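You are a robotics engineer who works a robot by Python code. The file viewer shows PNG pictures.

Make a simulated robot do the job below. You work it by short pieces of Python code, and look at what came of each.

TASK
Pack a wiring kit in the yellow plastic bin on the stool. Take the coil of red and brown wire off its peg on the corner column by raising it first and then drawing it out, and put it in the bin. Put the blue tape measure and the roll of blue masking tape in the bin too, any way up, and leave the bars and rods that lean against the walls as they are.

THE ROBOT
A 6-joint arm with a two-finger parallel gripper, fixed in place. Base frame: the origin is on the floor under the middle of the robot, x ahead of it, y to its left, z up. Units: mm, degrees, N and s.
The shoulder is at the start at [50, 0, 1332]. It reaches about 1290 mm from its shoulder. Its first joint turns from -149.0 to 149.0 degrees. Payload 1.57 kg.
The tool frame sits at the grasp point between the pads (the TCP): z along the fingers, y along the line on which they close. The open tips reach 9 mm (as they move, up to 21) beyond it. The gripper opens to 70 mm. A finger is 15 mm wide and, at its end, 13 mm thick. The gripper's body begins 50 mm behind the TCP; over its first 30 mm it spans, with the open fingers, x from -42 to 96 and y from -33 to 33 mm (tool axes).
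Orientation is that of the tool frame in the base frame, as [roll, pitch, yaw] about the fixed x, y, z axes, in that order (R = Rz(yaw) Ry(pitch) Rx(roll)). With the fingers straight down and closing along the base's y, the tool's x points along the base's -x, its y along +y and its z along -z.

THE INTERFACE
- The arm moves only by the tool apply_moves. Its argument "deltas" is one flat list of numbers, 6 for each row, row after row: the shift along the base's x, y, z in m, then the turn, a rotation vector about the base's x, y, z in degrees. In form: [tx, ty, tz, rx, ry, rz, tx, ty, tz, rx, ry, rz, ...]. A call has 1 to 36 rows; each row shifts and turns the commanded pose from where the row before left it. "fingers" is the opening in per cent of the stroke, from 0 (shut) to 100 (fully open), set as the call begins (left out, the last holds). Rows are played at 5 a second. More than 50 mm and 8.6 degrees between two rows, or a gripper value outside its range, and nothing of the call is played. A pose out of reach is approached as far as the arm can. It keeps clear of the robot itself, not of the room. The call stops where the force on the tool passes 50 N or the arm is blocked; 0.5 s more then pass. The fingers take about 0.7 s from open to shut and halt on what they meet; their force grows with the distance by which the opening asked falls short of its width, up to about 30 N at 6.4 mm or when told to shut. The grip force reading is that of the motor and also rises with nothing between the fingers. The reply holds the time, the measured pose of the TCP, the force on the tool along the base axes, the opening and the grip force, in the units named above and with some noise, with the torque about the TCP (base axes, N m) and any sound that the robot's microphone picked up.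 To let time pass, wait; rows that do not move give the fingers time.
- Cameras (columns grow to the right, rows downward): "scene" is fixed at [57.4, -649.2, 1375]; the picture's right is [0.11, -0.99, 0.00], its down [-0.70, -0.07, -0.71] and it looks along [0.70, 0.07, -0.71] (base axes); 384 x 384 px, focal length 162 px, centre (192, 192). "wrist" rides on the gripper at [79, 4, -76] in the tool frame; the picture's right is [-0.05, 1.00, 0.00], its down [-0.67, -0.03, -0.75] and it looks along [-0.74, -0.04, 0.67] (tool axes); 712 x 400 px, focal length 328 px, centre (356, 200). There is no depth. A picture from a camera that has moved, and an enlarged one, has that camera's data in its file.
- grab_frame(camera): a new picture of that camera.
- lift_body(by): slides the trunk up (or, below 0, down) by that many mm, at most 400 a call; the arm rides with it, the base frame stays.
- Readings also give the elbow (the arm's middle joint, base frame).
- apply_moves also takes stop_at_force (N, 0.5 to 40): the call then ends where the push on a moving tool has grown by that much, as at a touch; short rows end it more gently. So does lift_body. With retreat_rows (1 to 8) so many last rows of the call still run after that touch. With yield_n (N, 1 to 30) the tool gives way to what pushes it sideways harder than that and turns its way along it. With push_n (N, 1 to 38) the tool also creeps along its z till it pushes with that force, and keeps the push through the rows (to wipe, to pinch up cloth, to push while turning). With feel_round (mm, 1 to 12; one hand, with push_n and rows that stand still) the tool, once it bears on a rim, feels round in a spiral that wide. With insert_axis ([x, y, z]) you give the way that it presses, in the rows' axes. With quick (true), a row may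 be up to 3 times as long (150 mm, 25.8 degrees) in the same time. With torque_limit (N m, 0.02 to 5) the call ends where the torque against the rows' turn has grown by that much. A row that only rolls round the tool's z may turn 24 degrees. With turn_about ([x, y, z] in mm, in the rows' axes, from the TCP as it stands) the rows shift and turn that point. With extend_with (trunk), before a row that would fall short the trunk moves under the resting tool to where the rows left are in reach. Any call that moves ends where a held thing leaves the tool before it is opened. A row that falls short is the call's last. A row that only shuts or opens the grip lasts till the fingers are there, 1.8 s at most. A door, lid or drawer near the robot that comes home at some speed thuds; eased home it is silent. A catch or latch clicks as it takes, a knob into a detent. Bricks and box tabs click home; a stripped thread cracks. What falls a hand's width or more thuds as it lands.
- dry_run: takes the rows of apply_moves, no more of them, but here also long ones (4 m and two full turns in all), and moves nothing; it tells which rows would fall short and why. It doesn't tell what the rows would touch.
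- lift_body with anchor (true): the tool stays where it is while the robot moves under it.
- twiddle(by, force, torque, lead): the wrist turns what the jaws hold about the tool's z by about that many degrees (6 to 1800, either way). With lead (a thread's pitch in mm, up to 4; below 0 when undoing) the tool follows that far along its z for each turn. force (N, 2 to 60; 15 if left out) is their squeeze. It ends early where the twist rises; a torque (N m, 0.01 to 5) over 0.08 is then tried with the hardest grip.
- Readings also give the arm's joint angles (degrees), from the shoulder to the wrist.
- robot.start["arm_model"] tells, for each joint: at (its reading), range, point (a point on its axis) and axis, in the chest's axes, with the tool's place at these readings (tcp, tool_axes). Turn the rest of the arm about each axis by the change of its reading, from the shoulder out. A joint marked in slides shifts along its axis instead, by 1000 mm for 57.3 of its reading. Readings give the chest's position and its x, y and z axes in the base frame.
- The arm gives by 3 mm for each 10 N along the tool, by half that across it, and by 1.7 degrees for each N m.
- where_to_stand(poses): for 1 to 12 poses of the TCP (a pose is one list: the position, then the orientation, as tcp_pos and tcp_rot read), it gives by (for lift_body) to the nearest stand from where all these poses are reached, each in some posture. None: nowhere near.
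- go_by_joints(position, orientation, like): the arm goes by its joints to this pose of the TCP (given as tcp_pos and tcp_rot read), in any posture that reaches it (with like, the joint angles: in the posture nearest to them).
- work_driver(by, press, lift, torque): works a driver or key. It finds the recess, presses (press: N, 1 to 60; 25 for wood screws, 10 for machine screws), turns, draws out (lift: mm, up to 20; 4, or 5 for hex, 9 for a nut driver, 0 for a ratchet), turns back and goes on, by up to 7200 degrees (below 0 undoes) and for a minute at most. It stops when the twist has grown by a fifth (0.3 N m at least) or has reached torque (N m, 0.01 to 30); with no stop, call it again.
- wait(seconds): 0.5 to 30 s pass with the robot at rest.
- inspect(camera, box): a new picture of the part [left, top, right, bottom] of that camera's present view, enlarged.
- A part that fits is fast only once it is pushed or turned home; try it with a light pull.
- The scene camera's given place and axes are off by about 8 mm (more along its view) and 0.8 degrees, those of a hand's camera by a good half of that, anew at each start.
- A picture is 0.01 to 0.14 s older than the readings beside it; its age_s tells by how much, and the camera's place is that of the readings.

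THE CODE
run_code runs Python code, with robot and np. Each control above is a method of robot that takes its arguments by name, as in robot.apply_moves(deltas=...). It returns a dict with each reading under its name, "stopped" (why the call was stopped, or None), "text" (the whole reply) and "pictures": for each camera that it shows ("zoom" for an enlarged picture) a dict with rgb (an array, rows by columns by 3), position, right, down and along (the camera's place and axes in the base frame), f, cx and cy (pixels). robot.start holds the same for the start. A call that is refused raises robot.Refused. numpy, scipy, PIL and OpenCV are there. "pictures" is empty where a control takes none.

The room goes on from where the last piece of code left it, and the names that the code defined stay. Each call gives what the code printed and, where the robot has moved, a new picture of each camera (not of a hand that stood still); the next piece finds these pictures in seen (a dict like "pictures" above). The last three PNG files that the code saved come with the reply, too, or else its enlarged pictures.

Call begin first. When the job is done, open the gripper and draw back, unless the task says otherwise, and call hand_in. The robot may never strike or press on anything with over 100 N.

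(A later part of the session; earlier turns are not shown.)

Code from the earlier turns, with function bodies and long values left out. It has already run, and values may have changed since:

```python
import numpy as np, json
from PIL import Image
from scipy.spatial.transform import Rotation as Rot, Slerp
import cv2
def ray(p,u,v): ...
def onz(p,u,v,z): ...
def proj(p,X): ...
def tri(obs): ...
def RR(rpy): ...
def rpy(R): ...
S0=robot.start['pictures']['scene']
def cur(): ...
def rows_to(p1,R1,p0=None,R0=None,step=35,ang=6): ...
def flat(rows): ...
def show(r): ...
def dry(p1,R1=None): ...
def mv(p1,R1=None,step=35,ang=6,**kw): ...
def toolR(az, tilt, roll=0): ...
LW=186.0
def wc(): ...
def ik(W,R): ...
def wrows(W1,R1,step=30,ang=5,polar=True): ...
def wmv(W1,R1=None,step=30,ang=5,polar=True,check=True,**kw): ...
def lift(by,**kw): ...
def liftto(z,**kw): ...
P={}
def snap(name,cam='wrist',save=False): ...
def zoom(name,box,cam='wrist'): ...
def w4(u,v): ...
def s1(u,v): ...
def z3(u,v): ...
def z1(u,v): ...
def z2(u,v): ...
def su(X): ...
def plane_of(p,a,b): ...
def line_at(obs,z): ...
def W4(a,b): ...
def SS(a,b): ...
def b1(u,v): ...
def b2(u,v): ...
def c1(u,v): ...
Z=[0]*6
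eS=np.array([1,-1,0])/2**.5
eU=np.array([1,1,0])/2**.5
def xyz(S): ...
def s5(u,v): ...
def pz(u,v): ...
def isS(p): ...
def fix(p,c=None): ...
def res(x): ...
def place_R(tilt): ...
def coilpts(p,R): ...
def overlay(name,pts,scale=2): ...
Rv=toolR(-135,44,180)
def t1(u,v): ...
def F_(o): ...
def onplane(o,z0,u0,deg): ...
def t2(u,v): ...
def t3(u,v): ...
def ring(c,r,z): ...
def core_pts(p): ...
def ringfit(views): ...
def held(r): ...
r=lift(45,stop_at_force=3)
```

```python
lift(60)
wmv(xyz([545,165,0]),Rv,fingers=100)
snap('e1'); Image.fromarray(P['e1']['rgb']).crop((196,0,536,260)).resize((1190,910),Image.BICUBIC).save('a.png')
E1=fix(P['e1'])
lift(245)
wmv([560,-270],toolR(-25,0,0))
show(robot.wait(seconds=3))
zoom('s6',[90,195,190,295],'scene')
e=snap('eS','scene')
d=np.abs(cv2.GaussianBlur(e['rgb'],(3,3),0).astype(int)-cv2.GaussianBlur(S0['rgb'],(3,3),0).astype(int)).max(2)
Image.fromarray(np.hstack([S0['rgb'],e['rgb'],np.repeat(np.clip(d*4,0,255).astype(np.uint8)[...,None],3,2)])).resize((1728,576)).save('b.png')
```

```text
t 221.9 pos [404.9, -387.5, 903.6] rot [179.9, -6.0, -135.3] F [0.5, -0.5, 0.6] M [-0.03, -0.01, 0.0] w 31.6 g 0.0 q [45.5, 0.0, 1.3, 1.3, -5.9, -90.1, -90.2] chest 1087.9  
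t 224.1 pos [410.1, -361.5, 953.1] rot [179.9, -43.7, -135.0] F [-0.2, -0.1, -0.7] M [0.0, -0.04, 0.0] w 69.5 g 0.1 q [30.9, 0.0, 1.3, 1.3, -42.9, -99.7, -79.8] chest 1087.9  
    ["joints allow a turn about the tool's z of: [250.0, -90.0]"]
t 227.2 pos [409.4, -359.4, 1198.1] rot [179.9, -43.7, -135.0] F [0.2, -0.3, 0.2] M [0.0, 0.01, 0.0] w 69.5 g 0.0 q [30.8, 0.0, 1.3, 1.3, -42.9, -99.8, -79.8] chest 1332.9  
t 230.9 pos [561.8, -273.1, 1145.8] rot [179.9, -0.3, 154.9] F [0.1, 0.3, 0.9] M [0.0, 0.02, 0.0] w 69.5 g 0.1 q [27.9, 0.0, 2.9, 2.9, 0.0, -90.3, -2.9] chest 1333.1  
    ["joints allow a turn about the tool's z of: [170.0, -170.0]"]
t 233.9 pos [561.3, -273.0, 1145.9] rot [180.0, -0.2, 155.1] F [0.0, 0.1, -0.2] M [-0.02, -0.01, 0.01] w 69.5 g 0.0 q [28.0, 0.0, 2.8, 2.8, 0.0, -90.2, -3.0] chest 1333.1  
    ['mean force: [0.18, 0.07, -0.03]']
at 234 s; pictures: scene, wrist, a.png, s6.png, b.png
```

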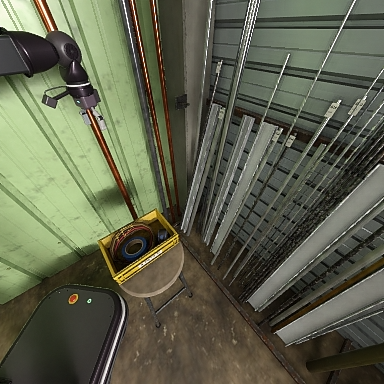

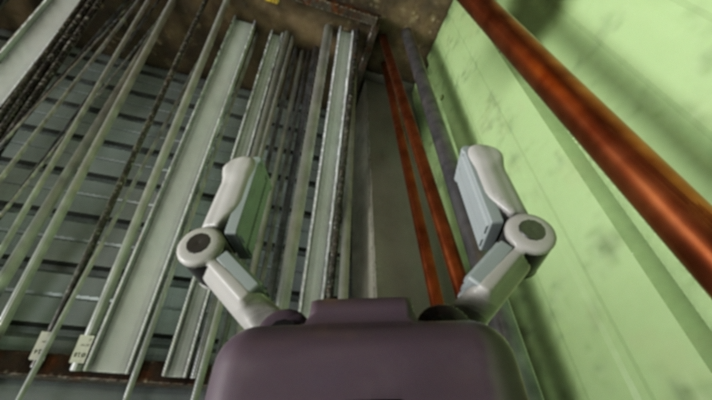

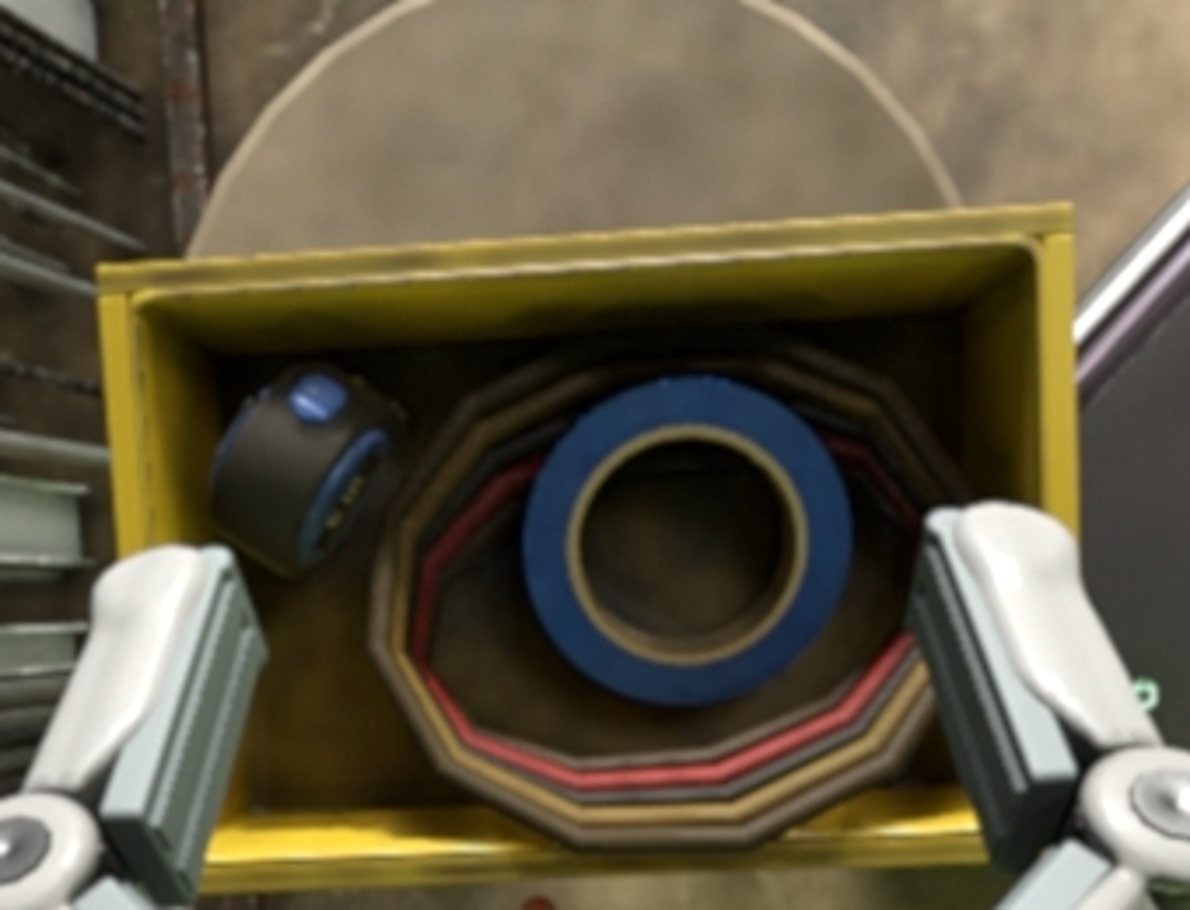

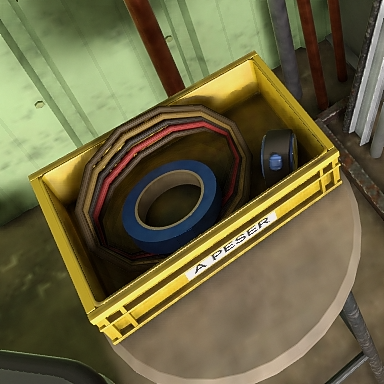

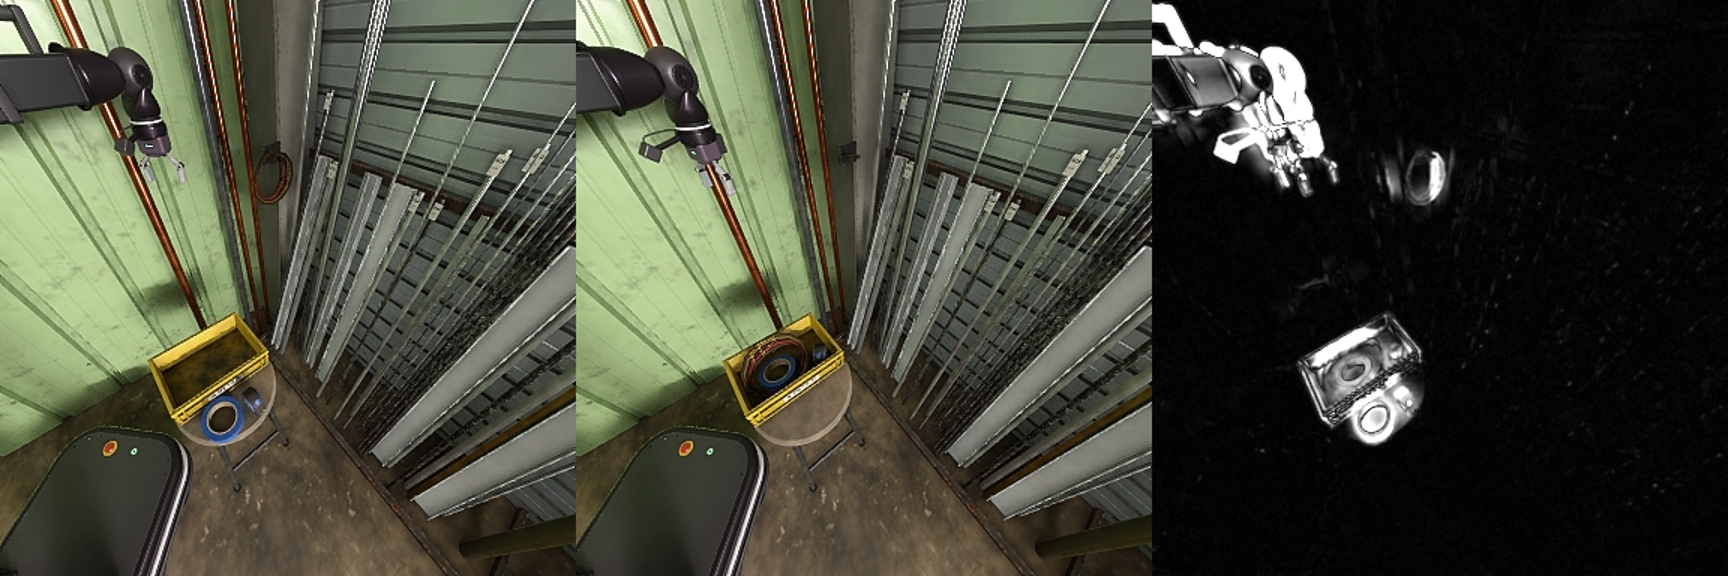

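Request:
hand_in()

```text
Handed in.
```

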